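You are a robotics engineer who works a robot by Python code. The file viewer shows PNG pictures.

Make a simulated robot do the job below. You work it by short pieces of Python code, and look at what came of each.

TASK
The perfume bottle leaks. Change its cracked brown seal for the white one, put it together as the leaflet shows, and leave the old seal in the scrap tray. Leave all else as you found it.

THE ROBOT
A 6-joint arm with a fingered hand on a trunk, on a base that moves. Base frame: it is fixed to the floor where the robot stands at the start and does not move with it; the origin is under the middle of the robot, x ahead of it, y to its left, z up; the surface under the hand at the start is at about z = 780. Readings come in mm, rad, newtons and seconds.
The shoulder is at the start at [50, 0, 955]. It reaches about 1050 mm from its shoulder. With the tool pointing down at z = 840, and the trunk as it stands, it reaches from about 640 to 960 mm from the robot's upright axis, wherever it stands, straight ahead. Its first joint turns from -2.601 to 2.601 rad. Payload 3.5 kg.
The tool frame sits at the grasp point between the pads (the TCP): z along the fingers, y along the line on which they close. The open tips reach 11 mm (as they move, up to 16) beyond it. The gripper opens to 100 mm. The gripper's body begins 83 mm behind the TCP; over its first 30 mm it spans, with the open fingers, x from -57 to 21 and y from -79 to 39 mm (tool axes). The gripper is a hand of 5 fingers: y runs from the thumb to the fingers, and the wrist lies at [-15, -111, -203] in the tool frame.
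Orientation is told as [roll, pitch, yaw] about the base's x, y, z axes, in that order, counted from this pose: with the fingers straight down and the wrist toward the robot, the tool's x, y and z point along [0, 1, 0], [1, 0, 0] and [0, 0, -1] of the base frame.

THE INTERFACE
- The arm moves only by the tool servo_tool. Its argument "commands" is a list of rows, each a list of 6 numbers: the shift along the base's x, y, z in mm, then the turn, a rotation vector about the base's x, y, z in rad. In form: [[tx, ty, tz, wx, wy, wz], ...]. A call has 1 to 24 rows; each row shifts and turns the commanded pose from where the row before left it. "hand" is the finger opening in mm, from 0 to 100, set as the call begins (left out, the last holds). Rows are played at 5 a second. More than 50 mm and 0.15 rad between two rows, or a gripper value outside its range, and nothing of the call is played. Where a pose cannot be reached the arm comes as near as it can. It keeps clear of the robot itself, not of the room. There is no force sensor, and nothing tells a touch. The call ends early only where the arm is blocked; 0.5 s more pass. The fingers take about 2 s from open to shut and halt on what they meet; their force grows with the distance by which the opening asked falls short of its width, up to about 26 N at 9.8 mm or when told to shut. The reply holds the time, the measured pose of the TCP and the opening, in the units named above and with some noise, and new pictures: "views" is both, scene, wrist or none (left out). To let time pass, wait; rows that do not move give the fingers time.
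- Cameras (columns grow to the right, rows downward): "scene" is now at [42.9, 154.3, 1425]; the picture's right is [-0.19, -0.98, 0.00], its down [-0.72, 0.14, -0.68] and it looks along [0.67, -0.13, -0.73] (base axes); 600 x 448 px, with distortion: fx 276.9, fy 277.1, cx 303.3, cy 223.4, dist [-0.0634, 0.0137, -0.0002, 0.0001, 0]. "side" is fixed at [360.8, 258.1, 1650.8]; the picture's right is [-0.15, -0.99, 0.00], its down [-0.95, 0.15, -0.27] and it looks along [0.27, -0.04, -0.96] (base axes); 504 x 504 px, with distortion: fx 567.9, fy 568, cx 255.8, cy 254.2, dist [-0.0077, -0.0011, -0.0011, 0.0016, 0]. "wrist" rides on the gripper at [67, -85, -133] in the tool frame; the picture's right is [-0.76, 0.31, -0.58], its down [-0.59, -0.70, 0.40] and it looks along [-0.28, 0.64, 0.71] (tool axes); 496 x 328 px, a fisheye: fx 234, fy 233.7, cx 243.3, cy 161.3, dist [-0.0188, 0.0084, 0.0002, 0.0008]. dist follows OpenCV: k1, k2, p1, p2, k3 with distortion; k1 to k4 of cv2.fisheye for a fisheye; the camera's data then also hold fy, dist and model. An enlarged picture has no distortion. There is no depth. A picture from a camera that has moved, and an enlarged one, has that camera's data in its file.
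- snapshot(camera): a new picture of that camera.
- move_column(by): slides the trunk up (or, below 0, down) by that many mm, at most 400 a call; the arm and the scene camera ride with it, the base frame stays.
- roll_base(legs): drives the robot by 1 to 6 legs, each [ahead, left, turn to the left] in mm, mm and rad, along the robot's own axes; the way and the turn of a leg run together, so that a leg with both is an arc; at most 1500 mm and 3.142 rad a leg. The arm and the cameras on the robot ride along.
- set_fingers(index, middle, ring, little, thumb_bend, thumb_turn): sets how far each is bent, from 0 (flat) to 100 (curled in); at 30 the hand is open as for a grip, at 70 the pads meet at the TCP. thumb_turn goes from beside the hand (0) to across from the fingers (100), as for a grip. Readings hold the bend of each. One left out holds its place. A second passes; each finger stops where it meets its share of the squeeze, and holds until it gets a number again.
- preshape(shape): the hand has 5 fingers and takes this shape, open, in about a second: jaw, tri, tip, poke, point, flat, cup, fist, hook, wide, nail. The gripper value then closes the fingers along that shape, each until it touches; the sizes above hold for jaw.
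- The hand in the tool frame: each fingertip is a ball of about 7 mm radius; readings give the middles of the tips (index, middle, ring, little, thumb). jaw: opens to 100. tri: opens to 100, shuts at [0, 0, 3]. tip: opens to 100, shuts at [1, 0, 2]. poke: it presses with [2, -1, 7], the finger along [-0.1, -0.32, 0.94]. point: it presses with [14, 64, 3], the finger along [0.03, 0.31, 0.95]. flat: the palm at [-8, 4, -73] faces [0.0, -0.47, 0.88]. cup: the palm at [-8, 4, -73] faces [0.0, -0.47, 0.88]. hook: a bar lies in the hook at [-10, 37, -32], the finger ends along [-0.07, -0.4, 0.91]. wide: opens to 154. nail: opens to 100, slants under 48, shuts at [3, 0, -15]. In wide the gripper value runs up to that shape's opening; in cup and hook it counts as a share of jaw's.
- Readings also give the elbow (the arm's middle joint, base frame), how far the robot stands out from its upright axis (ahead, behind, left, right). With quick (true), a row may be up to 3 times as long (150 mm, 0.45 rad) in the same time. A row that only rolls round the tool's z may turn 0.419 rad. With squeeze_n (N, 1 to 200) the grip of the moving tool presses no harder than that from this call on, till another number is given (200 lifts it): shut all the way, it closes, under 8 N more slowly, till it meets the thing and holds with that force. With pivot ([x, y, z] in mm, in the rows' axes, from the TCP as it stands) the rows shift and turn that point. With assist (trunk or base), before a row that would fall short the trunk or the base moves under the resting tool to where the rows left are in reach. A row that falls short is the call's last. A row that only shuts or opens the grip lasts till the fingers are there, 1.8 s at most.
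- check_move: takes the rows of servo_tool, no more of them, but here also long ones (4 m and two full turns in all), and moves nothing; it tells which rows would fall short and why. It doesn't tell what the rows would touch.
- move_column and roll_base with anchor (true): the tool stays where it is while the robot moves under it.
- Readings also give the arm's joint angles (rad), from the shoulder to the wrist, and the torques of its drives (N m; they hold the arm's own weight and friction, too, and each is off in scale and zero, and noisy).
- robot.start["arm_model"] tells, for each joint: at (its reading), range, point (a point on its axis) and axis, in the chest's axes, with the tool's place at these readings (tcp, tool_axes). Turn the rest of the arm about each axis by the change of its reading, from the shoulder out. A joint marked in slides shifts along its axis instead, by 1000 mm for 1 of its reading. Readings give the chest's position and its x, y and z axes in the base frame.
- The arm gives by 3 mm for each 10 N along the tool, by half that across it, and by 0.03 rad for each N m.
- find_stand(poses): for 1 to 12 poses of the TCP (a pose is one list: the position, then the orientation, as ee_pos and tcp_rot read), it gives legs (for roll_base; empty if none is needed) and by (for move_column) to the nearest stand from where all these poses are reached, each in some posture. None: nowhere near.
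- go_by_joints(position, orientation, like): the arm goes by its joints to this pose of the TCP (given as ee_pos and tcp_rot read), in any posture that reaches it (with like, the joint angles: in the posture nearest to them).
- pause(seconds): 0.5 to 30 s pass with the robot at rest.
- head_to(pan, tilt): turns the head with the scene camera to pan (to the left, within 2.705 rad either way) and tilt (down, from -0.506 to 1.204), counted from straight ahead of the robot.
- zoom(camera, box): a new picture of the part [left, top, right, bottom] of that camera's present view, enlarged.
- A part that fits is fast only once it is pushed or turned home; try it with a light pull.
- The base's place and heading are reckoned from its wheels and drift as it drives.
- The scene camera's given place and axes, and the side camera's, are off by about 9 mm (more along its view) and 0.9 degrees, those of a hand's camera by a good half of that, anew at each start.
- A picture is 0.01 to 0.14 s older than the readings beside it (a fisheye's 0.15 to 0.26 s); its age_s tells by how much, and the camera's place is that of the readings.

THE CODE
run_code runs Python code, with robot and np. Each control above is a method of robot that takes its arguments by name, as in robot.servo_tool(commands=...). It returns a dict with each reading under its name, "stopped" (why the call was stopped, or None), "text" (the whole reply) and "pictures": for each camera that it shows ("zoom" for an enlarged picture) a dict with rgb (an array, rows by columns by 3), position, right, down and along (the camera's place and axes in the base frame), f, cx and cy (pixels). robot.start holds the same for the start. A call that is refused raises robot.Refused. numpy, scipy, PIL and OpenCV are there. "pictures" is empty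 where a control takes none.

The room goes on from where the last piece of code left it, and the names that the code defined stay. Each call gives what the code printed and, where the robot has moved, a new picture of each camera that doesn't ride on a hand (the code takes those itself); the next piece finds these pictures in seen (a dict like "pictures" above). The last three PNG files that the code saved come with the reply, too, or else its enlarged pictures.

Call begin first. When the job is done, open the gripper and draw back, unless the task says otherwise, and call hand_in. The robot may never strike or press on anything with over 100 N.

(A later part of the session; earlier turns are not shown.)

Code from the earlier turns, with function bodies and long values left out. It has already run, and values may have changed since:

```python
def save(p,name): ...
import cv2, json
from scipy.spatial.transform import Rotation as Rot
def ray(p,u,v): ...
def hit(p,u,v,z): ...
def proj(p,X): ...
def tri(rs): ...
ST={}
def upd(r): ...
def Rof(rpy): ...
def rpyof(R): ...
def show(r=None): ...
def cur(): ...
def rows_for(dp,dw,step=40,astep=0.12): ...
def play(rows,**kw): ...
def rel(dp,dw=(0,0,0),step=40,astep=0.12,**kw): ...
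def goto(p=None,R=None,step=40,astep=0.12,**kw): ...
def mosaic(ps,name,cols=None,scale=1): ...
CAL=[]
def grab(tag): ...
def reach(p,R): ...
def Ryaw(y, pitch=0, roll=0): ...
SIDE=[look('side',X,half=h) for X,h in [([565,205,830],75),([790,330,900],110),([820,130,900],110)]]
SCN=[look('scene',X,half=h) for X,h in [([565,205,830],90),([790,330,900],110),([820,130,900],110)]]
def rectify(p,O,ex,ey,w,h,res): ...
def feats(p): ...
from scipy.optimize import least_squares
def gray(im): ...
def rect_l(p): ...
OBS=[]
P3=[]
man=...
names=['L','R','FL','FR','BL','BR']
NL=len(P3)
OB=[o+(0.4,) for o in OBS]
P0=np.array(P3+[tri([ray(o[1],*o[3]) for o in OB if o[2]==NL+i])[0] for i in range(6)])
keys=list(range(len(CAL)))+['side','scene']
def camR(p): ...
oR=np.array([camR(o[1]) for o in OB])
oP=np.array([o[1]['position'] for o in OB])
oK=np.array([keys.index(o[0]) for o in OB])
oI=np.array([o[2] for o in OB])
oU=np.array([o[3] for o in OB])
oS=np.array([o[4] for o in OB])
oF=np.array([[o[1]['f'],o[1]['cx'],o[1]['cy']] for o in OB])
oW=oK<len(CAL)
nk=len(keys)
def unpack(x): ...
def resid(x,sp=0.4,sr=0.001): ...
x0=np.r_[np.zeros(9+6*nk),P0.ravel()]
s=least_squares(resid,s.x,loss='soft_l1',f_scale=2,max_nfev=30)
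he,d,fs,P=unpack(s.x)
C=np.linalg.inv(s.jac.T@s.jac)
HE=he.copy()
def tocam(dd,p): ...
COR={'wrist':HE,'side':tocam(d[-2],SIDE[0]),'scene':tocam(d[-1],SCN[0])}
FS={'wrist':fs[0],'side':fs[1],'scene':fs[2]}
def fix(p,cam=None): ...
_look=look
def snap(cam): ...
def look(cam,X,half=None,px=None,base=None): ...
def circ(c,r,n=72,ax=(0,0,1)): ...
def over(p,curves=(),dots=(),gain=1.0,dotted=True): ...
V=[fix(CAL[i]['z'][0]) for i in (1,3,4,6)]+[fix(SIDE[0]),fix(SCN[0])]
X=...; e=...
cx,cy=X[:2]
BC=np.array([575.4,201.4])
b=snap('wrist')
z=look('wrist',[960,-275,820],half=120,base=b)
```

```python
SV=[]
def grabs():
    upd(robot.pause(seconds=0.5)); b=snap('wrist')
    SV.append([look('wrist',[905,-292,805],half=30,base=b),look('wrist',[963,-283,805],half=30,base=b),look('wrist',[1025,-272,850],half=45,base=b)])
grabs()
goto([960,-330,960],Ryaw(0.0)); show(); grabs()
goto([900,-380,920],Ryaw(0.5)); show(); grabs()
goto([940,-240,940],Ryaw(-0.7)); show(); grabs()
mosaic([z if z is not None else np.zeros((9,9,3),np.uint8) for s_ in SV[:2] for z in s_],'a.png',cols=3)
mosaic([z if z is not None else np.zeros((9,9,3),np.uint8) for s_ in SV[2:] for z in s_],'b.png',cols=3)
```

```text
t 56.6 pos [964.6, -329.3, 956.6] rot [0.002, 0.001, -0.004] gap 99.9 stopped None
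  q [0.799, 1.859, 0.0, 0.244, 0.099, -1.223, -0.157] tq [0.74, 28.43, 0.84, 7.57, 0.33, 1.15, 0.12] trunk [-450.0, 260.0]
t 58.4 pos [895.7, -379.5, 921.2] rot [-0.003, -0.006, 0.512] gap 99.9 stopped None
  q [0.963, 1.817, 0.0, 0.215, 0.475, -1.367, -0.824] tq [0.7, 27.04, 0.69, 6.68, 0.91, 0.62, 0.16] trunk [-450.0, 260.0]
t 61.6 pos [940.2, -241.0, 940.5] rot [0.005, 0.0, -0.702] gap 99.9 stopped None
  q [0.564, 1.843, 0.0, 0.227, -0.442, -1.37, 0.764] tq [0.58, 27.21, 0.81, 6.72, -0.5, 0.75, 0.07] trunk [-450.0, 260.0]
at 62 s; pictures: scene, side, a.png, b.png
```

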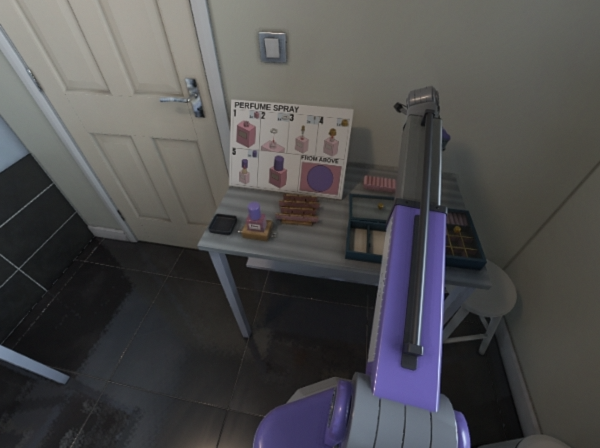

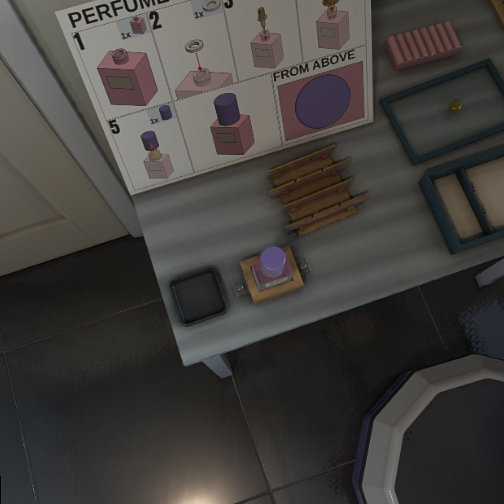

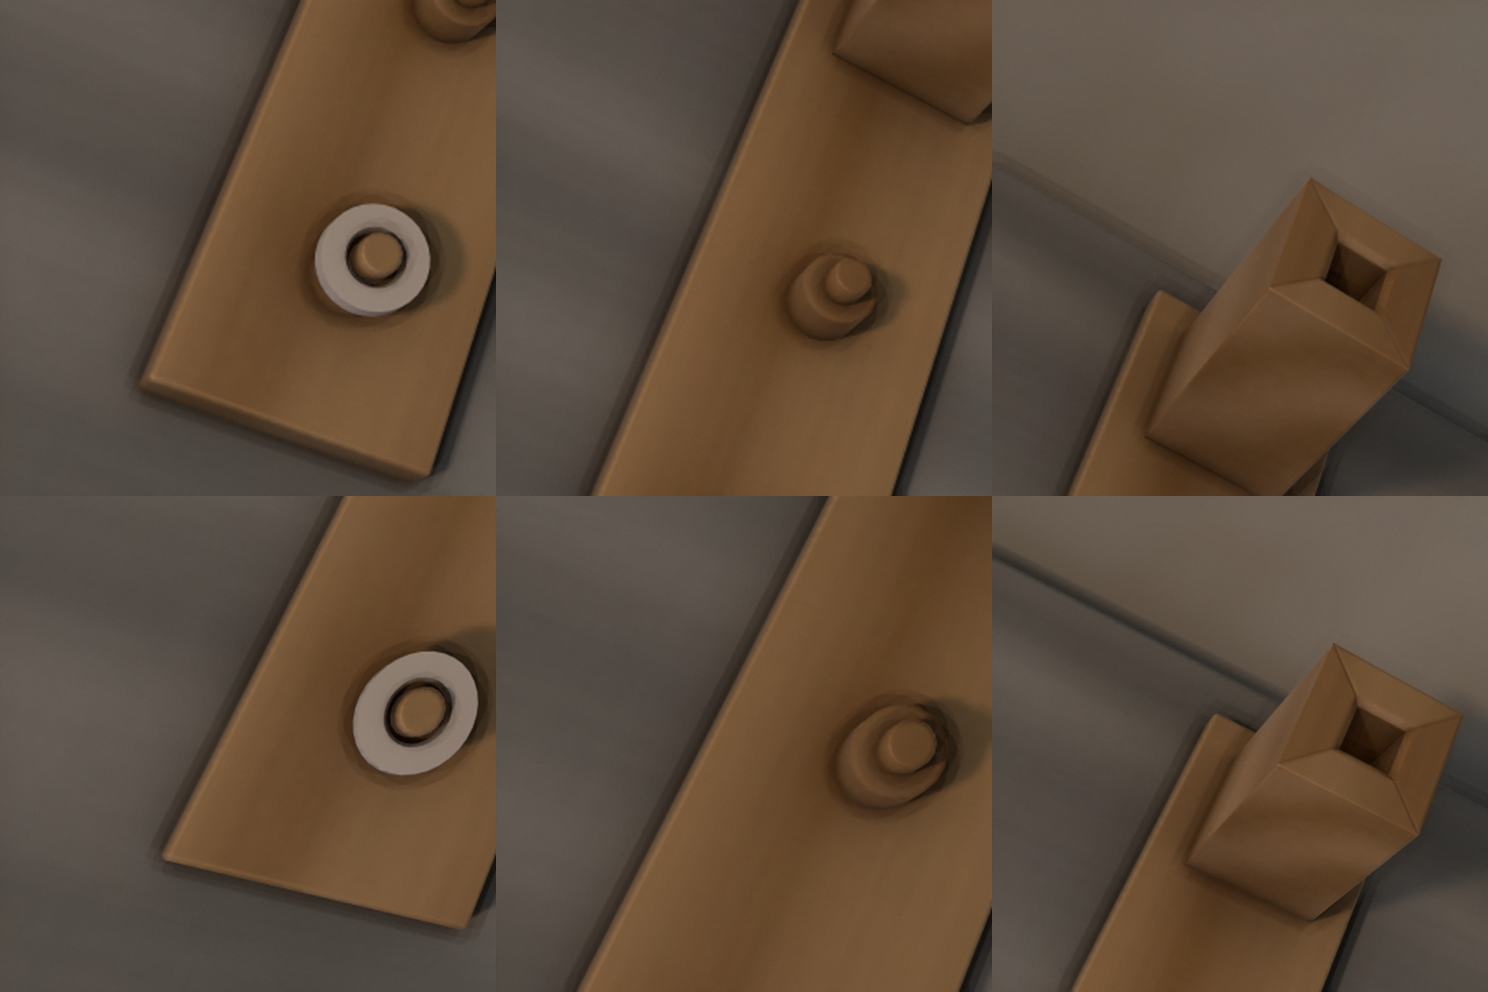

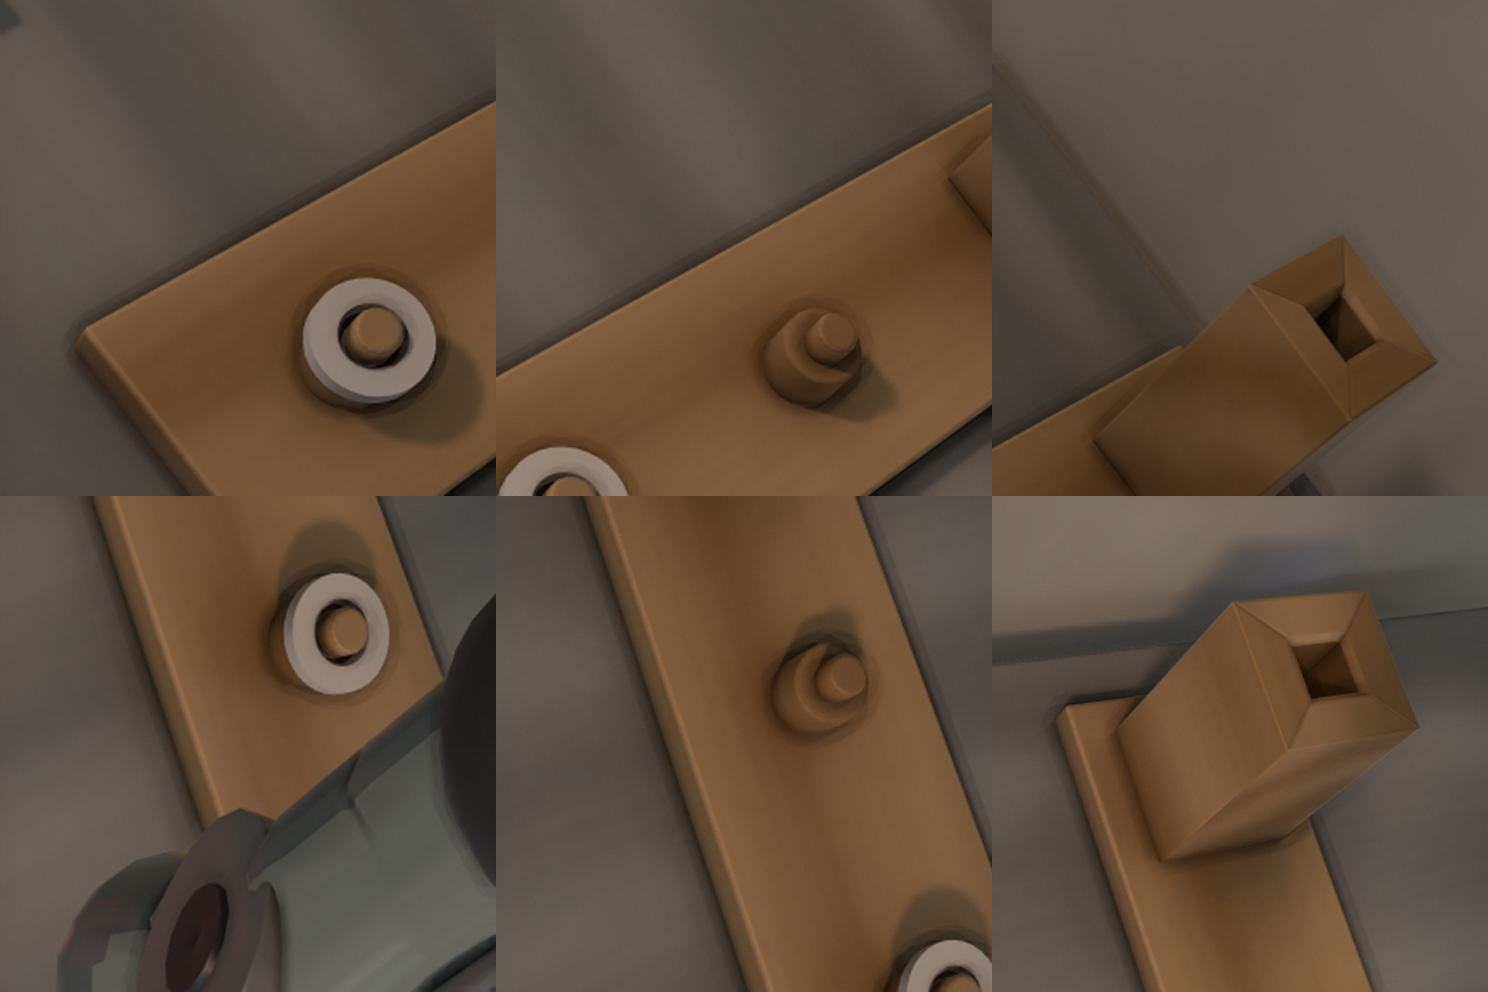

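```python
def T(j,uvs,lab):
    rs=[ray(SV[i][j],uv[0]-496*j,uv[1]-496*(i%2)) for i,uv in enumerate(uvs) if uv is not None]
    X,e=tri(rs); print(lab,X,e); return X
pegS=T(0,[(379,255),(420,711),(376,333),(346,629)],'seal peg top')
sealC=T(0,[(375,257),(417,712),(372,336),(341,631)],'seal top centre')
peg2=T(1,[(850,277),(911,742),(835,335),(846,677)],'peg top')
k=[T(2,[(1311,178),(1334,644),(1343,235),(1233,602)],'BL'),T(2,[(1441,259),(1463,715),(1437,362),(1366,591)],'BR'),T(2,[(1409,369),(1419,833),(1350,420),(1419,727)],'FR'),T(2,[(1270,290),(1279,765),(1252,285),(1291,749)],'FL')]
SOCK=np.mean(k,0); print(SOCK,[np.linalg.norm(k[i]-k[i-1]) for i in range(4)])
T(2,[(1146,434),(1188,861),(1095,441),(1164,860)],'base FL')
T(2,[(1324,279),(1337,748),(1307,305),(1311,699)],'inner FL');T(2,[(1376,309),(1392,779),(1347,361),(1367,694)],'inner FR')
mosaic([over(SV[i][0],[circ(sealC,9,36),circ(sealC,4.8,36),circ(sealC-[0,0,3],9,36)]) for i in range(4)],'a.png',cols=2)
```

```text
seal peg top [ 914.588 -311.043  804.262] [1.31, 0.78, 0.95, 1.58]
seal top centre [ 914.486 -310.913  802.847] [1.29, 0.74, 0.92, 1.56]
peg top [ 970.509 -301.878  804.507] [1.37, 1.14, 0.98, 1.44]
BL [1053.467 -272.55   851.17 ] [0.93, 0.56, 0.97, 1.41]
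BR [1058.177 -303.62   851.49 ] [1.0, 0.66, 1.16, 1.58]
FR [1027.248 -308.668  851.366] [1.06, 0.89, 1.35, 1.68]
FL [1021.902 -277.902  851.597] [1.46, 0.57, 0.69, 1.73]
[1040.198 -290.685  851.406] [np.float64(32.01806653256634), np.float64(31.42708537325516), np.float64(31.338549328911515), np.float64(31.227537049697826)]
base FL [1022.443 -277.842  790.666] [1.44, 1.23, 1.29, 1.82]
inner FL [1032.676 -285.019  851.625] [1.02, 0.67, 1.12, 1.46]
inner FR [1034.054 -297.574  852.062] [1.37, 0.68, 1.07, 1.59]
at 62 s; pictures: a.png
```

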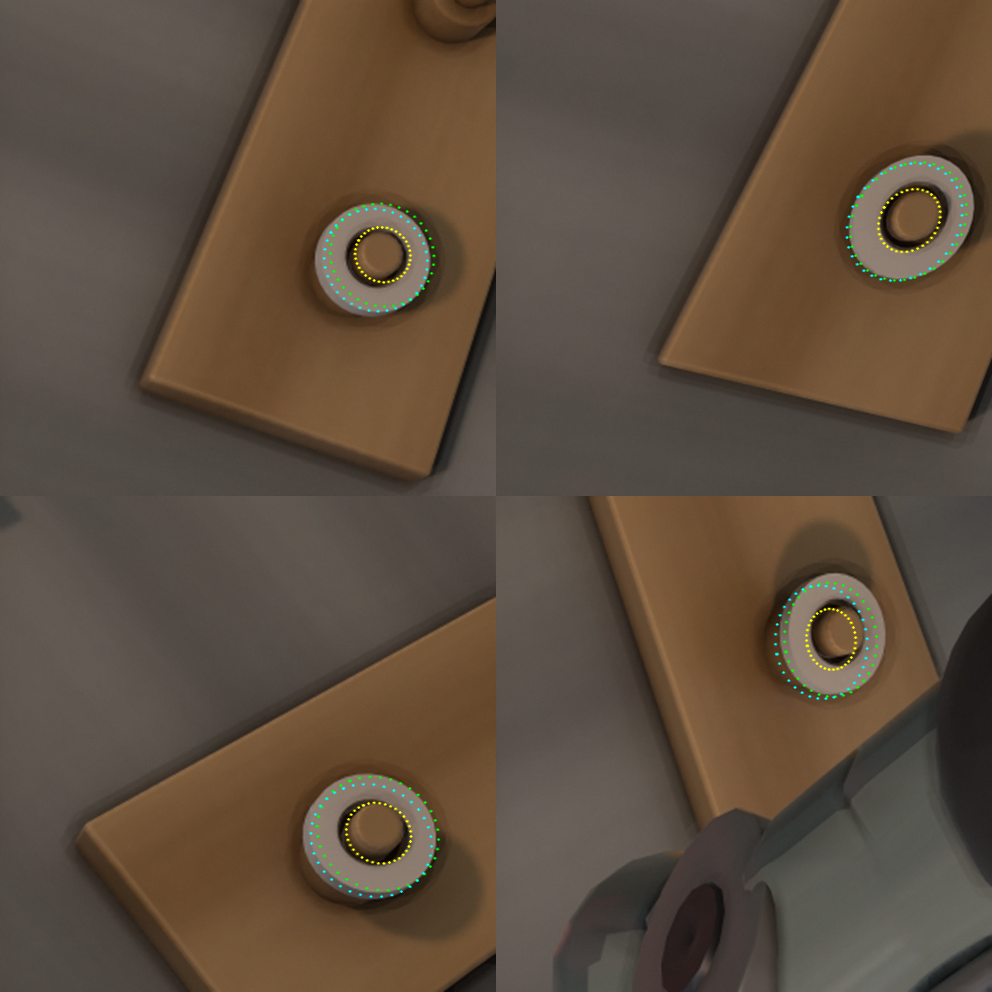

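```python
goto([760,-150,1000],Ryaw(0.1))
goto([620,120,960],Ryaw(0.65)); show()
def hand(g,n=3,**kw):
    r=upd(robot.servo_tool(commands=[[0]*6]*n,hand=g,**kw)); return r
def tipsW():
    p,R=cur(); return p+np.array(ST['fingertips'])@R.T
ims=[]
for sh in ('tip','tri','nail'):
    upd(robot.preshape(shape=sh))
    for g in (34,19):
        hand(g,8); upd(robot.pause(seconds=0.5)); print(sh,g,ST['finger_gap'],ST['fingertips'],ST['bend'])
    p,R=cur()
    z=look('wrist',p+[0,0,5],half=35); z2=look('scene',p+[0,0,10],half=55)
    ims+= [over(z,[],list(tipsW())+[p],1.2),over(z2,[],list(tipsW())+[p],1.5)]
mosaic(ims[0::2]+ims[1::2],'a.png',cols=3)
```

```text
t 66.7 pos [619.3, 115.9, 958.6] rot [0.003, 0.004, 0.65] gap 99.9 stopped None
  q [0.017, 1.993, 0.0, 0.026, 0.017, -1.349, -0.023] tq [0.91, 20.13, 0.82, 10.42, 0.28, 0.93, 0.06] trunk [-450.0, 260.0]
tip 34 28.3 [[0.5, 23.7, 4.3], [-8.7, -12.3, -32.2], [-24.4, -16.8, -41.1], [-33.9, -15.8, -47.7], [-0.4, -25.1, 3.4]] [54.0, 91.0, 93.0, 96.0, 58.0, 100.0]
tip 19 23.8 [[1.0, 17.0, 2.9], [-8.7, -12.3, -32.2], [-24.4, -16.8, -41.1], [-33.5, -15.7, -49.4], [-0.1, -18.3, 2.4]] [62.0, 91.0, 94.0, 96.0, 62.0, 100.0]
tri 34 34.2 [[8.4, 23.7, 4.0], [-8.5, 24.3, 4.0], [-24.4, -16.8, -41.1], [-33.5, -15.7, -49.4], [0.4, -25.1, 2.5]] [57.0, 57.0, 94.0, 96.0, 56.0, 100.0]
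tri 19 18.6 [[8.4, 16.3, 4.3], [-8.7, 16.3, 3.1], [-24.1, -15.7, -40.4], [-33.1, -14.8, -47.7], [0.3, -17.5, 3.5]] [63.0, 63.0, 94.0, 95.0, 63.0, 100.0]
nail 34 32.8 [[1.9, 24.5, -14.3], [-7.8, -11.7, -31.6], [-22.4, -16.6, -40.8], [-32.4, -16.0, -49.3], [2.0, -25.2, -15.1]] [68.0, 91.0, 94.0, 96.0, 46.0, 100.0]
nail 19 19.0 [[2.6, 16.3, -14.4], [-7.8, -11.7, -31.6], [-22.4, -16.6, -40.8], [-32.4, -16.0, -49.3], [1.8, -17.2, -16.2]] [73.0, 91.0, 94.0, 96.0, 48.0, 100.0]
at 92 s; pictures: scene, side, a.png
```

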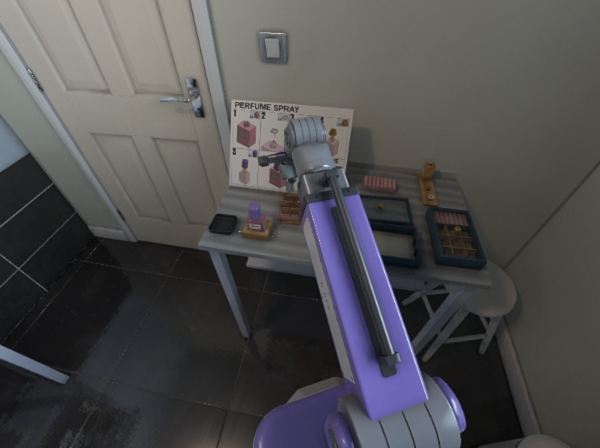

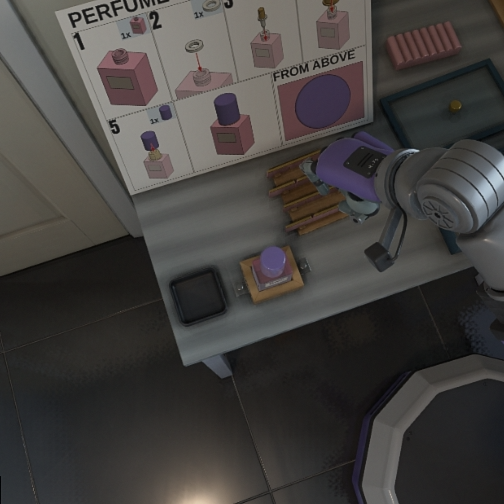

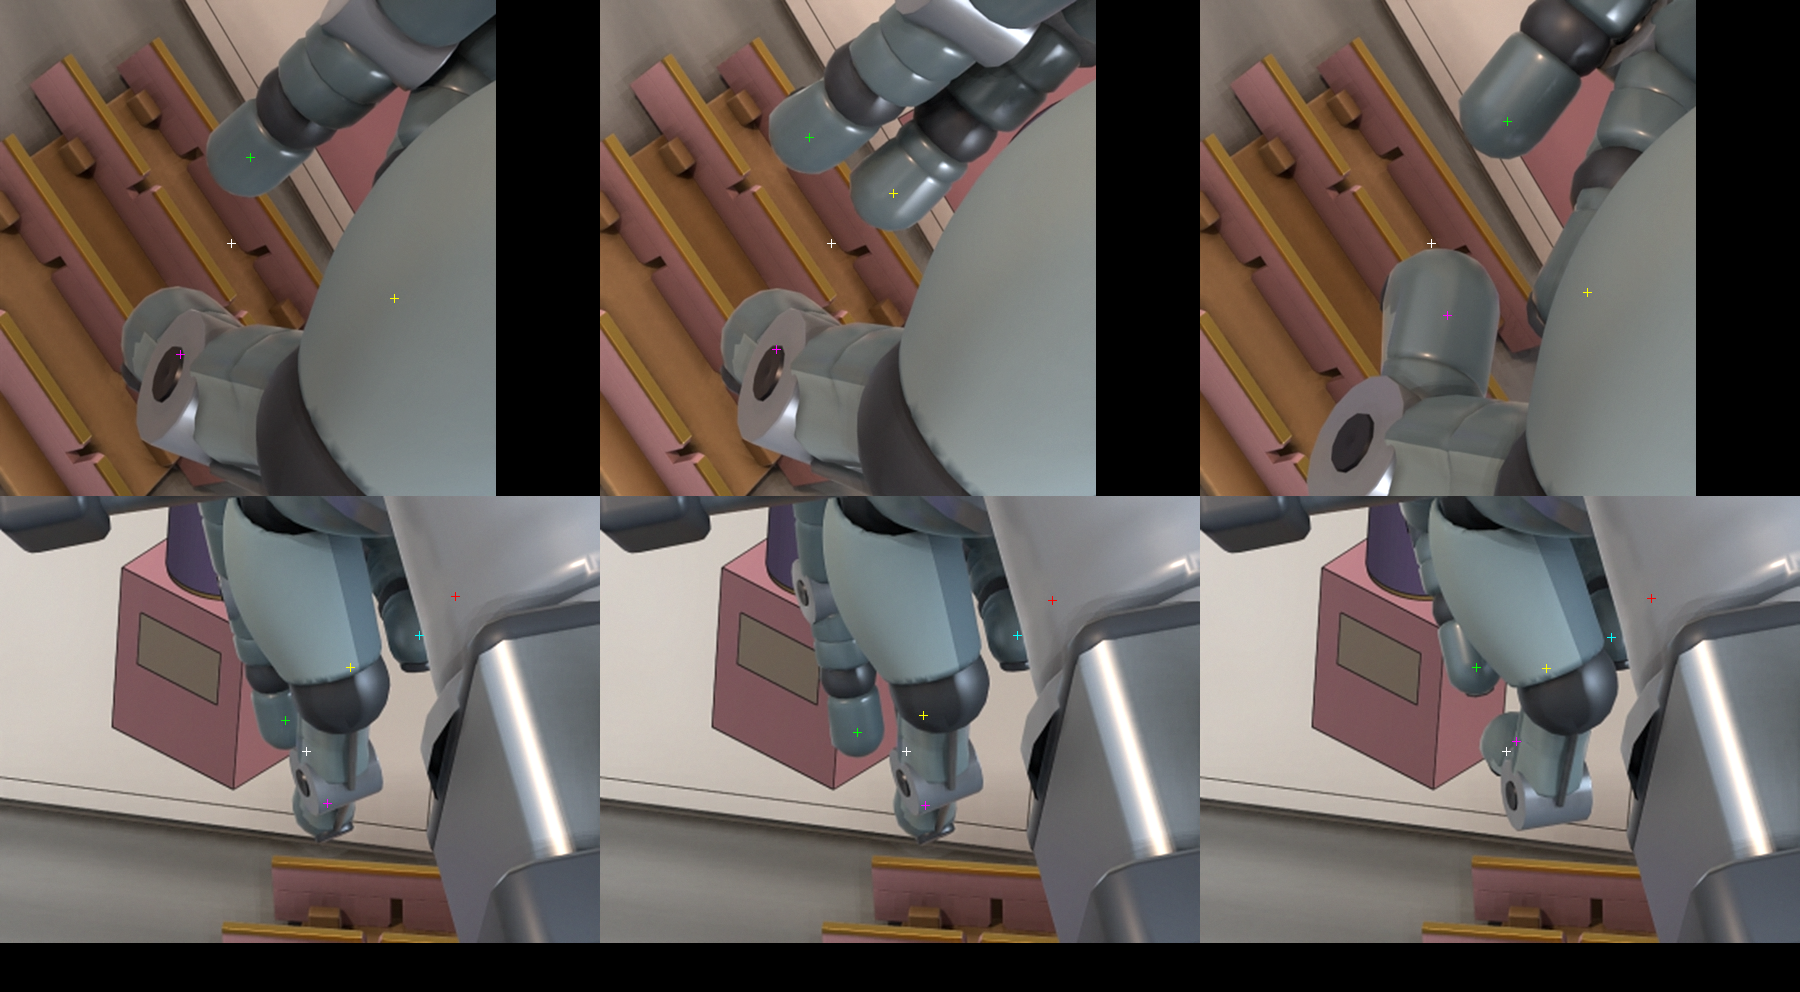

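```python
Rt=Ryaw(-0.6); ok,t=reach([660,120,960],Rt); print(t)
goto([660,120,960],Rt); show()
ims=[]
for sh,g in (('tip',19),('tri',34),('tri',12)):
    upd(robot.preshape(shape=sh))
    hand(g,10); upd(robot.pause(seconds=0.5)); print(sh,g,ST['finger_gap'],ST['fingertips'],ST['bend'])
    p,R=cur()
    z=look('side',p+[0,0,15],half=55); z2=look('scene',p+[0,0,25],half=60)
    ims+= [over(z,[],list(tipsW())+[p],1.5),over(z2,[],list(tipsW())+[p],1.5)]
mosaic(ims[0::2]+ims[1::2],'a.png',cols=3)
```

```text
every row is in reach
fingertips at the last pose, as now bent (base frame): [[677.0, 113.0, 973.0], [647.0, 119.0, 991.0], [635.0, 110.0, 1000.0], [630.0, 101.0, 1008.0], [649.0, 131.0, 975.0]]
t 94.3 pos [662.6, 119.1, 960.2] rot [0.0, -0.003, -0.598] gap 19.1 stopped None
  q [-0.152, 1.923, 0.0, 0.122, -0.646, -1.747, 1.216] tq [0.52, 22.15, 0.88, 9.02, -0.88, 0.36, 0.07] trunk [-450.0, 260.0]
tip 19 18.6 [[0.3, 15.4, 3.1], [-9.3, -12.0, -33.3], [-22.4, -16.6, -40.8], [-32.4, -16.0, -49.3], [-0.6, -18.7, 2.3]] [61.0, 91.0, 94.0, 96.0, 63.0, 100.0]
tri 34 33.1 [[8.5, 23.6, 3.5], [-9.6, 23.5, 3.6], [-22.4, -16.6, -40.8], [-32.4, -16.0, -49.3], [-0.8, -26.1, 2.7]] [56.0, 57.0, 94.0, 96.0, 56.0, 100.0]
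tri 12 12.8 [[9.5, 12.9, 2.9], [-8.7, 13.7, 3.4], [-22.7, -16.1, -41.3], [-34.2, -15.9, -48.8], [0.3, -14.3, 3.8]] [65.0, 65.0, 94.0, 96.0, 65.0, 100.0]
at 109 s; pictures: scene, side, a.png
```

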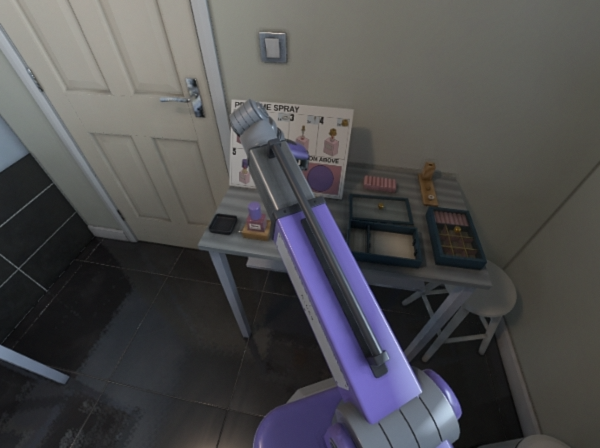

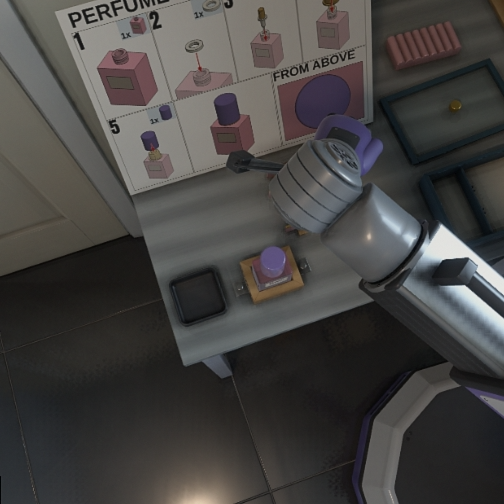

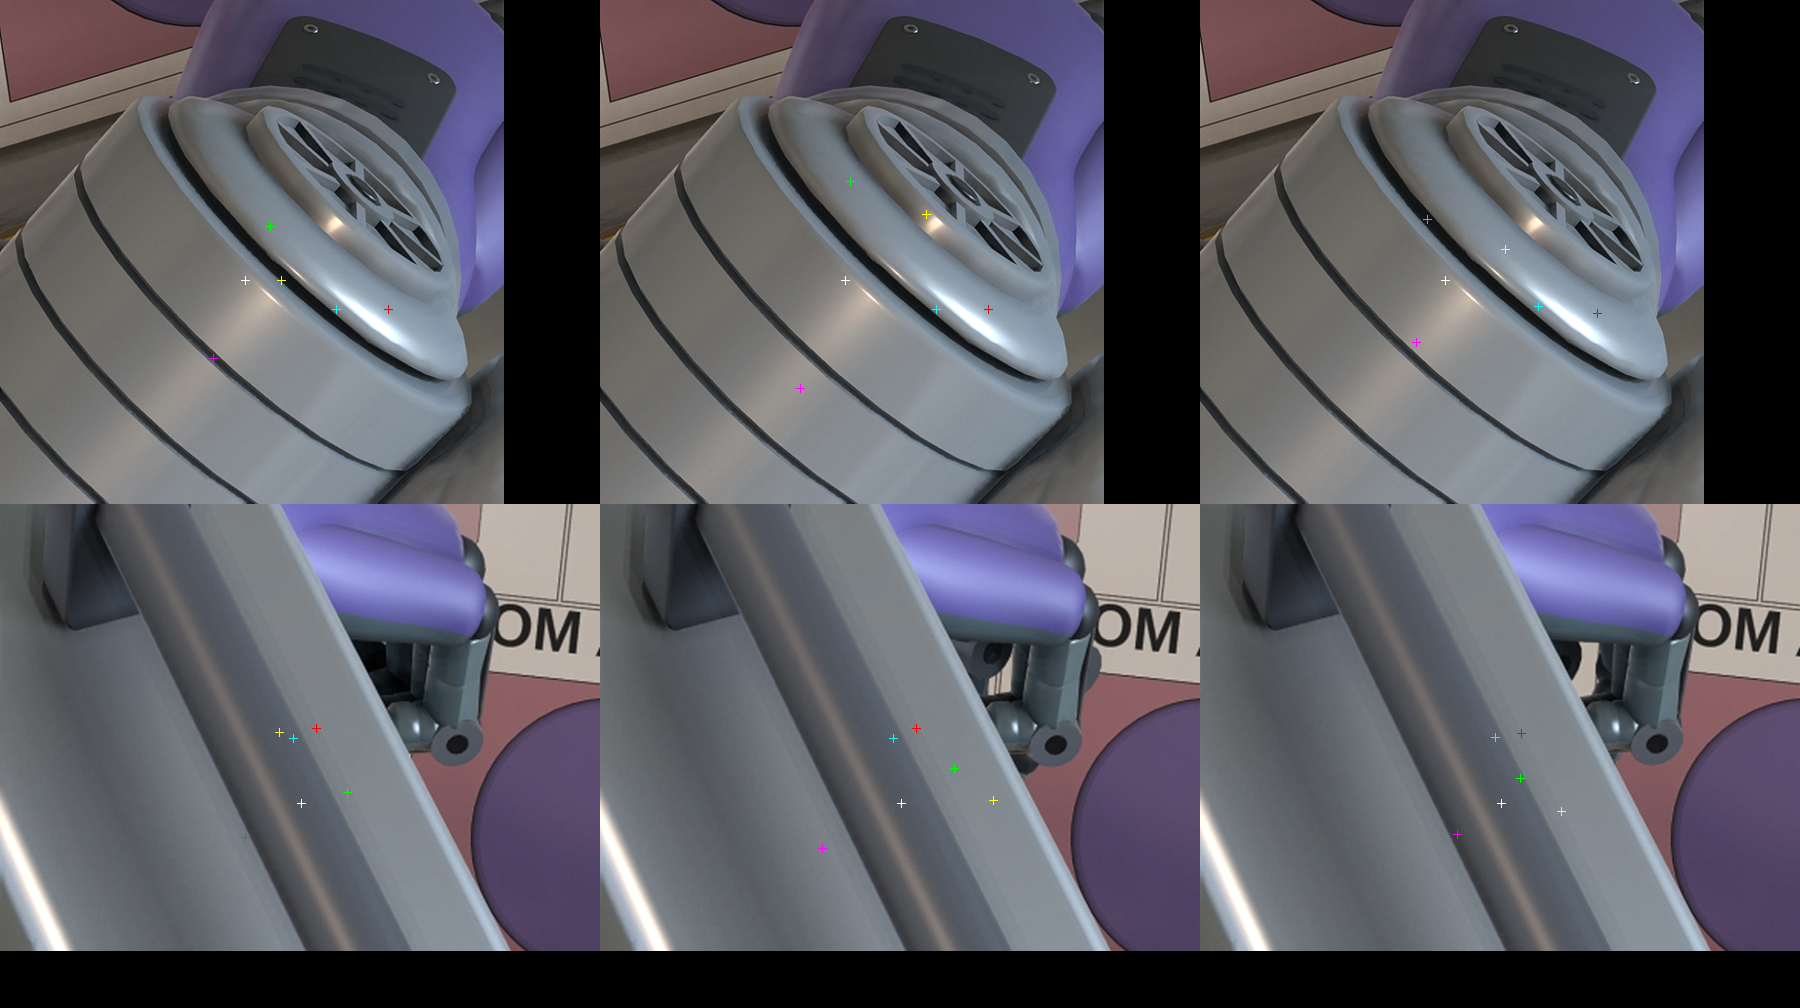

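```python
goto([620,130,970],Ryaw(0.7))
Rt=Ryaw(1.8); ok,t=reach([600,170,970],Rt); print(t)
goto([600,170,970],Rt); show()
ims=[]
for sh,g in (('tri',12),('tri',34),('tip',19)):
    if sh!=ST['shape']: upd(robot.preshape(shape=sh))
    hand(g,10); upd(robot.pause(seconds=0.5)); print(sh,g,ST['finger_gap'],ST['fingertips'],ST['bend'])
    p,R=cur()
    z=look('side',p+[0,0,15],half=55); z2=look('scene',p+[0,0,25],half=60)
    ims+= [over(z,[],list(tipsW())+[p],1.5),over(z2,[],list(tipsW())+[p],1.5)]
mosaic(ims[0::2]+ims[1::2],'a.png',cols=3)
```

```text
would fall short: row 1 (row 1: the arm would meet the robot's body; short by 4.0 mm and 0.07 rad; the last pose is in reach with the trunk moved by 150.0 mm; with assist the robot looks for a place from which the rows are in reach)
fingertips at the last pose, as now bent (base frame): [[588.0, 182.0, 966.0], [605.0, 186.0, 966.0], [626.0, 161.0, 1011.0], [637.0, 164.0, 1019.0], [603.0, 158.0, 967.0]]
t 114.8 pos [601.4, 168.0, 969.7] rot [0.003, -0.003, 1.723] gap 12.8 stopped None
  q [0.082, 1.946, 0.0, 0.115, 0.592, -1.642, -1.028] tq [0.41, 22.12, 0.86, 9.58, 0.92, 0.61, 0.05] trunk [-450.0, 260.0]
tri 12 12.8 [[8.9, 12.8, 3.7], [-8.7, 13.7, 3.4], [-22.7, -16.1, -41.3], [-34.2, -15.9, -48.8], [0.3, -14.3, 3.8]] [65.0, 65.0, 94.0, 96.0, 65.0, 100.0]
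tri 34 34.7 [[9.0, 24.0, 4.5], [-9.7, 24.1, 4.0], [-22.7, -16.1, -41.3], [-34.2, -15.9, -48.8], [-0.9, -24.7, 2.8]] [57.0, 57.0, 94.0, 96.0, 56.0, 100.0]
tip 19 24.5 [[0.9, 15.1, 2.2], [-9.5, -12.0, -31.6], [-24.3, -16.0, -40.9], [-33.7, -15.8, -48.6], [-0.3, -17.7, 3.2]] [64.0, 91.0, 93.0, 96.0, 63.0, 100.0]
at 126 s; pictures: scene, side, a.png
```

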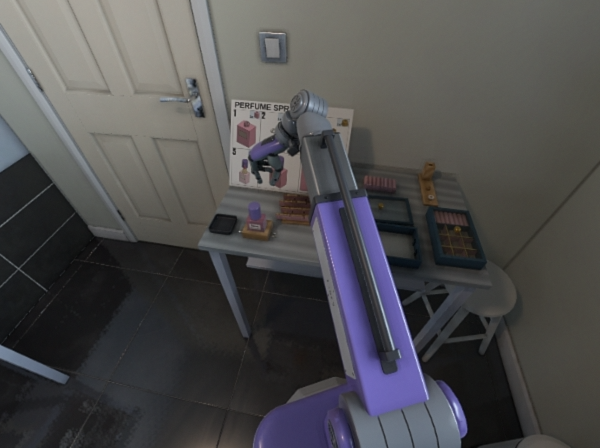

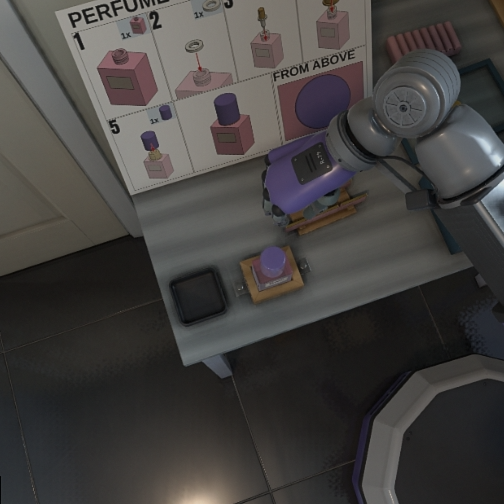

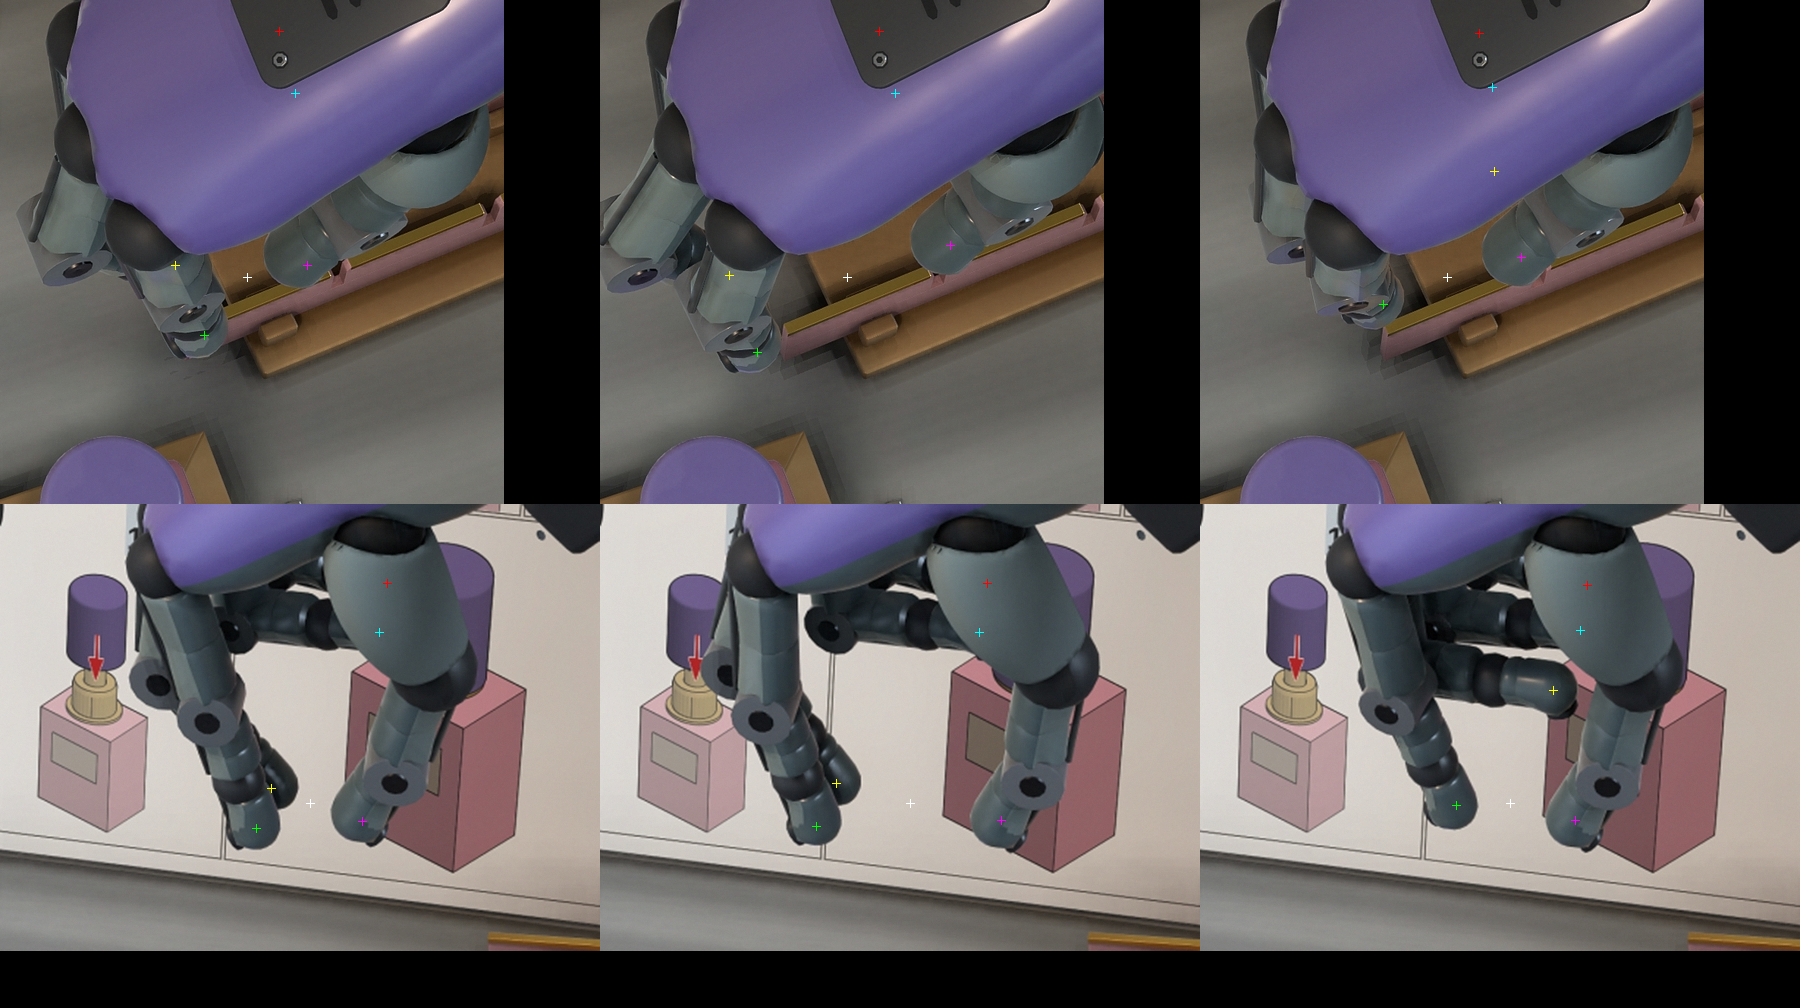

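```python
upd(robot.preshape(shape='tri')); hand(56,6)
goto([BC[0],BC[1],925],Ryaw(1.3)); show()
def shift(a,b):
    A=gray(a).astype(np.float32);B=gray(b).astype(np.float32)
    M=np.eye(2,3,dtype=np.float32)
    (dx,dy),_=cv2.phaseCorrelate(A,B,cv2.createHanningWindow(A.shape[::-1],cv2.CV_32F)); M[:,2]=dx,dy
    cc,M=cv2.findTransformECC(A,B,M,cv2.MOTION_TRANSLATION); return M[:,2],cc
upd(robot.pause(seconds=0.5))
b=snap('wrist'); save(b,'a.png')
Xs=np.array([550.18,156.324,804.556]); Xl=np.array([566.594,252.8,785.047])
log=[]
cum=np.zeros(3)
for dp in [(0,0,0),(0,0,0),(1,0,0),(1,0,0),(-1,0,0),(-1,0,0),(0,1,0),(0,1,0),(0,-2,0),(0,0,-2),(0,0,2),(0,0,10),(0,0,-10)]:
    rel(dp); cum+=dp; upd(robot.pause(seconds=0.5))
    z=look('wrist',[560,195,815],px=45,base=b); zs=look('scene',[BC[0],BC[1],925],px=40,base=snap('scene') if not log else log[0][3]['base'])
    log.append((cum.copy(),np.array(ST['ee_pos']),z,zs))
z0=log[0][2]; Xr=np.array([560,195,815.]); sc_=np.linalg.norm(Xr-z0['position'])
for c,p,z,zs in log:
    sh,cc=shift(z0['rgb'][60:-60,60:-60],z['rgb'][60:-60,60:-60])
    zc=dict(z0); zc['position']=z0['position']+c
    print(c,'read',p-log[0][1],'img',sh,'pred(read)',proj(z,Xr)[0]-proj(z0,Xr)[0],'pred(cmd)',proj(zc,Xr)[0]-proj(z0,Xr)[0])
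print('px/mm',z0['f']/sc_)
mosaic([z0,log[0][3]],'b.png')
```

```text
t 130.8 pos [576.2, 202.9, 926.1] rot [0.002, 0.003, 1.308] gap 56.7 stopped None
  q [-0.045, 1.899, 0.0, 0.061, 0.367, -1.365, -0.595] tq [0.37, 21.52, 0.8, 8.76, 0.67, 0.96, 0.11] trunk [-450.0, 260.0]
[0. 0. 0.] read [0. 0. 0.] img [ 0. -0.] pred(read) [0. 0.] pred(cmd) [0. 0.]
[0. 0. 0.] read [0. 0. 0.] img [-0.088  0.028] pred(read) [-0.12   0.049] pred(cmd) [0. 0.]
[1. 0. 0.] read [-0.3 -0.6 -0.1] img [-2.141 -4.549] pred(read) [-1.697 -2.319] pred(cmd) [-3.924 -1.011]
[2. 0. 0.] read [ 2.2 -0.4 -0.1] img [-6.896 -4.751] pred(read) [-5.538 -4.46 ] pred(cmd) [-7.862 -2.026]
[1. 0. 0.] read [ 1.4 -0.8  0.3] img [-4.567 -5.461] pred(read) [  0.541 -10.611] pred(cmd) [-3.924 -1.011]
[0. 0. 0.] read [-1.1 -1.5 -1.4] img [ 7.014 -3.833] pred(read) [10.465 -3.83 ] pred(cmd) [0. 0.]
[0. 1. 0.] read [-1.   0.2 -2.1] img [5.403 0.241] pred(read) [11.297 -0.495] pred(cmd) [-1.2    4.142]
[0. 2. 0.] read [-0.5  2.1 -1.7] img [1.531 4.313] pred(read) [4.985 0.983] pred(cmd) [-2.406  8.303]
[0. 0. 0.] read [ 1.   0.  -1.5] img [ 4.406 -3.496] pred(read) [ 1.872 -0.364] pred(cmd) [0. 0.]
[ 0.  0. -2.] read [-1.2 -1.6 -4. ] img [ 9.058 -5.376] pred(read) [ 7.093 -5.273] pred(cmd) [ 2.744 -1.309]
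[0. 0. 0.] read [ 0.4 -2.6 -2.3] img [ 4.479 -9.065] pred(read) [ 1.502 -2.674] pred(cmd) [0. 0.]
[ 0.  0. 10.] read [-0.1 -2.4  9.2] img [-11.564  -4.984] pred(read) [-11.805  -0.58 ] pred(cmd) [-13.25    6.321]
[0. 0. 0.] read [-1.3 -2.5 -1.1] img [  1.595 -10.249] pred(read) [ 5.021 -7.515] pred(cmd) [0. 0.]
px/mm 3.6908582834852877
at 144 s; pictures: scene, side, a.png, b.png
```

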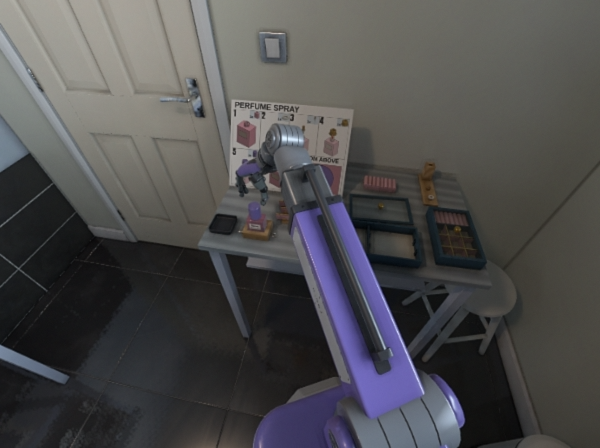

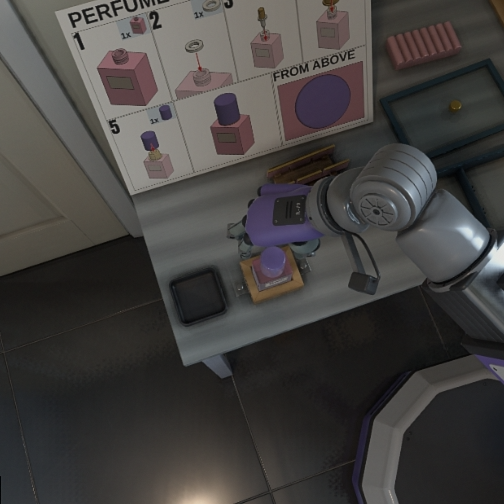

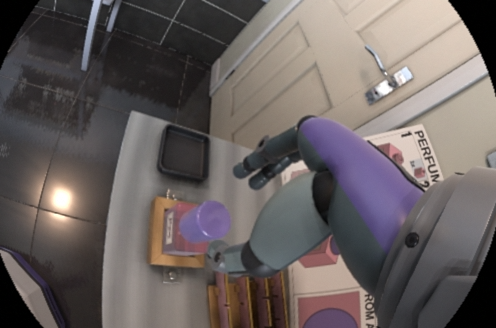

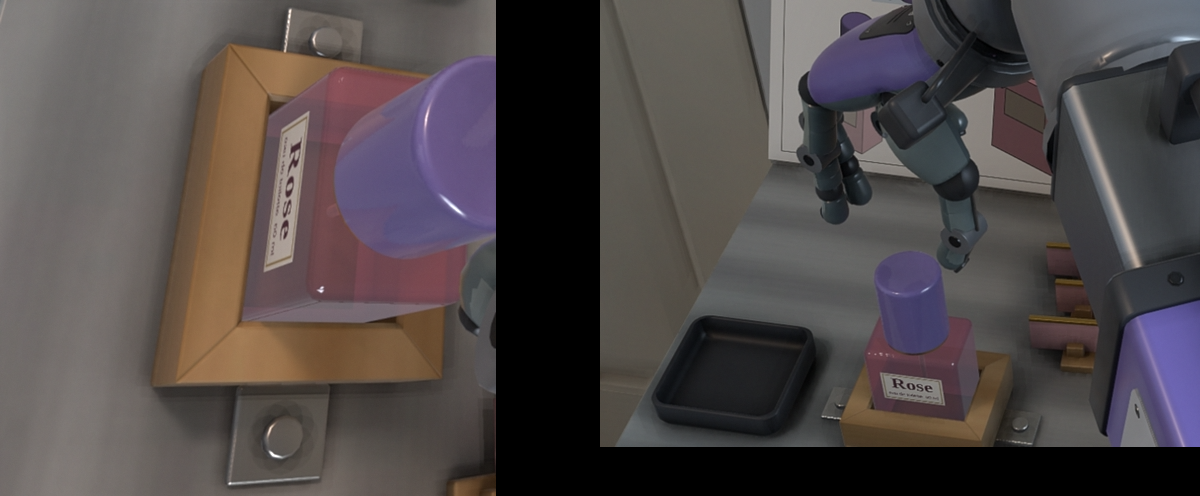

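```python
def settle(): upd(robot.pause(seconds=0.5))
def three(X,half=35,name='a.png',curves=(),dots=(),gain=(1.1,1.6,1.5),cams=('wrist','side','scene')):
    ps=[look(c,X,half=half*(1 if c=='wrist' else 1.0)) for c in cams]
    mosaic([over(p,curves,dots,g) for p,g in zip(ps,gain) if p is not None],name); return ps
def fine(p,R=None,tol=1.2,n=3,**kw):
    for i in range(n):
        goto(p,R,**kw); settle()
        if np.linalg.norm(cur()[0]-p)<tol: break
YB=1.3
fine(np.array([BC[0],BC[1],900]),Ryaw(YB)); show()
rel([0,0,-21],step=7); settle(); show()
ps=three([BC[0],BC[1],868],half=45,dots=[cur()[0]])
```

```text
t 146.4 pos [575.2, 200.9, 900.2] rot [0.006, -0.005, 1.304] gap 56.7 stopped None
  q [-0.04, 1.855, 0.0, 0.051, 0.377, -1.323, -0.613] tq [0.62, 21.03, 0.88, 7.41, 0.71, 0.85, 0.12] trunk [-450.0, 260.0]
t 147.8 pos [573.7, 200.2, 879.8] rot [0.006, -0.005, 1.304] gap 56.7 stopped None
  q [-0.042, 1.817, 0.0, 0.044, 0.38, -1.288, -0.627] tq [0.67, 21.39, 0.85, 6.25, 0.73, 0.82, 0.12] trunk [-450.0, 260.0]
at 148 s; pictures: scene, side, a.png
```

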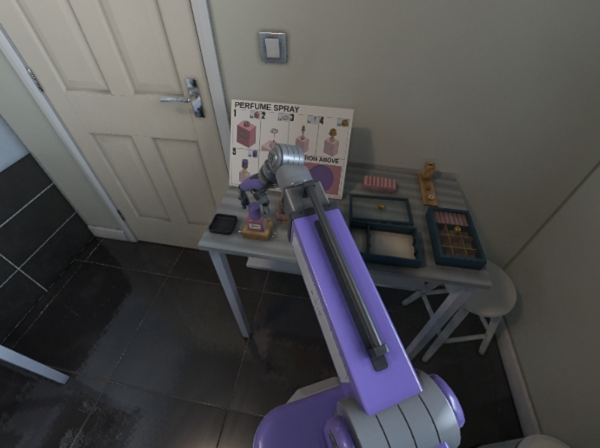

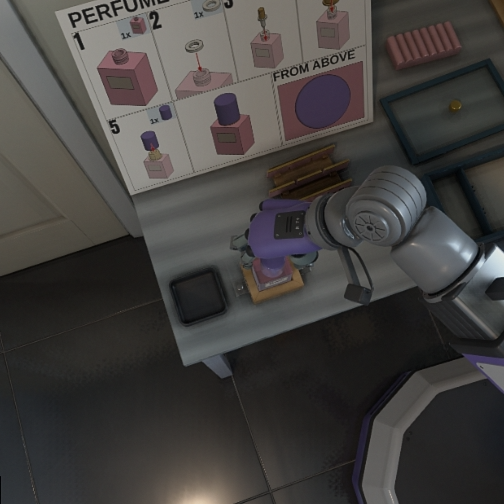

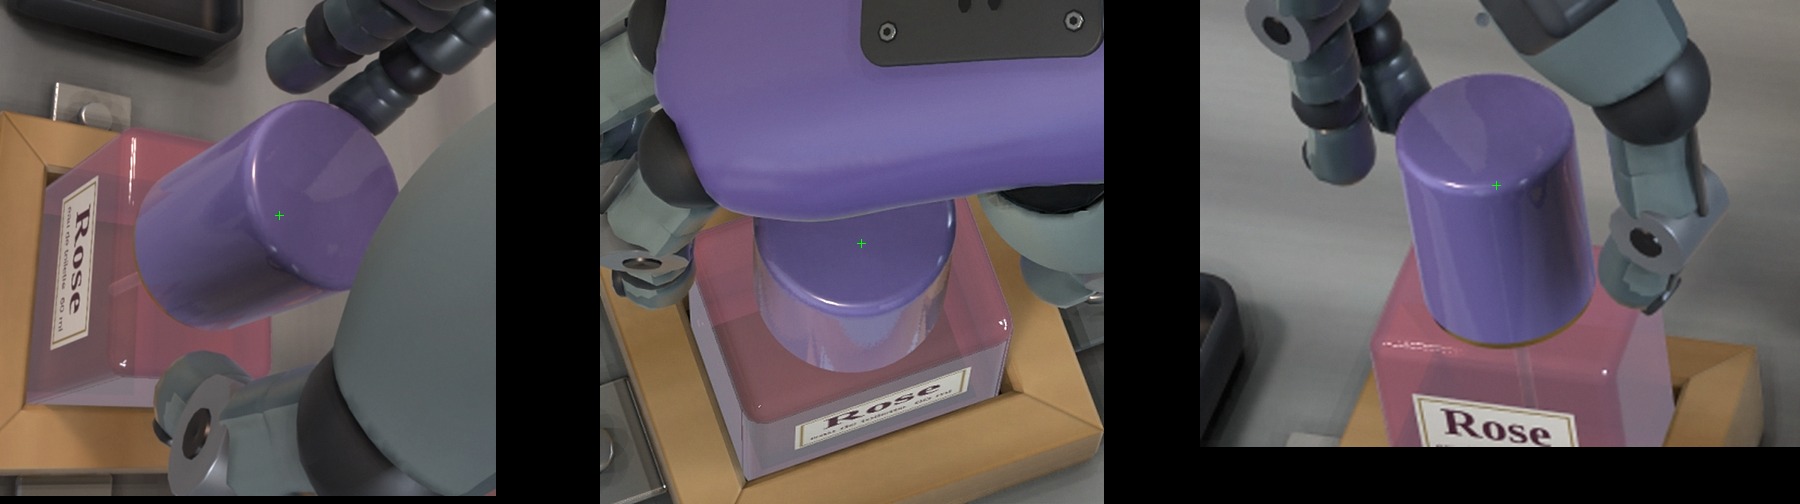

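```python
REF_CAP=ps
rel([1,0.7,0]); 
hand(0,8,squeeze_n=14); settle(); show(); print(ST['fingertips'])
pa=[look(c,[BC[0],BC[1],860],half=50) for c in ('wrist','scene')]
rel([0,0,6],step=2); settle(); show(); print(ST['fingertips'])
pb=[look(c,[BC[0],BC[1],860],half=50) for c in ('wrist','scene')]
mosaic([over(p,gain=1.3) for p in pa+pb],'a.png',cols=2)
```

```text
t 151.8 pos [575.1, 201.1, 879.8] rot [0.006, -0.005, 1.304] gap 27.2 stopped None
  q [-0.042, 1.817, 0.0, 0.045, 0.38, -1.286, -0.627] tq [0.65, 21.62, 0.8, 6.14, 0.77, 0.83, 0.14] trunk [-450.0, 260.0]
[[9.2, 18.5, 3.9], [-7.2, 17.5, 3.6], [-22.9, -19.2, -53.7], [-32.1, -17.1, -62.6], [0.3, -24.3, 3.3]]
t 154.1 pos [574.7, 201.7, 885.9] rot [0.006, -0.005, 1.304] gap 26.9 stopped None
  q [-0.042, 1.827, 0.0, 0.047, 0.379, -1.297, -0.621] tq [0.65, 22.31, 0.86, 6.75, 0.81, 0.9, 0.17] trunk [-450.0, 260.0]
[[9.2, 18.5, 3.9], [-8.9, 18.3, 4.3], [-22.9, -19.2, -53.7], [-32.1, -17.1, -62.6], [1.0, -24.0, 2.8]]
at 154 s; pictures: scene, side, a.png
```

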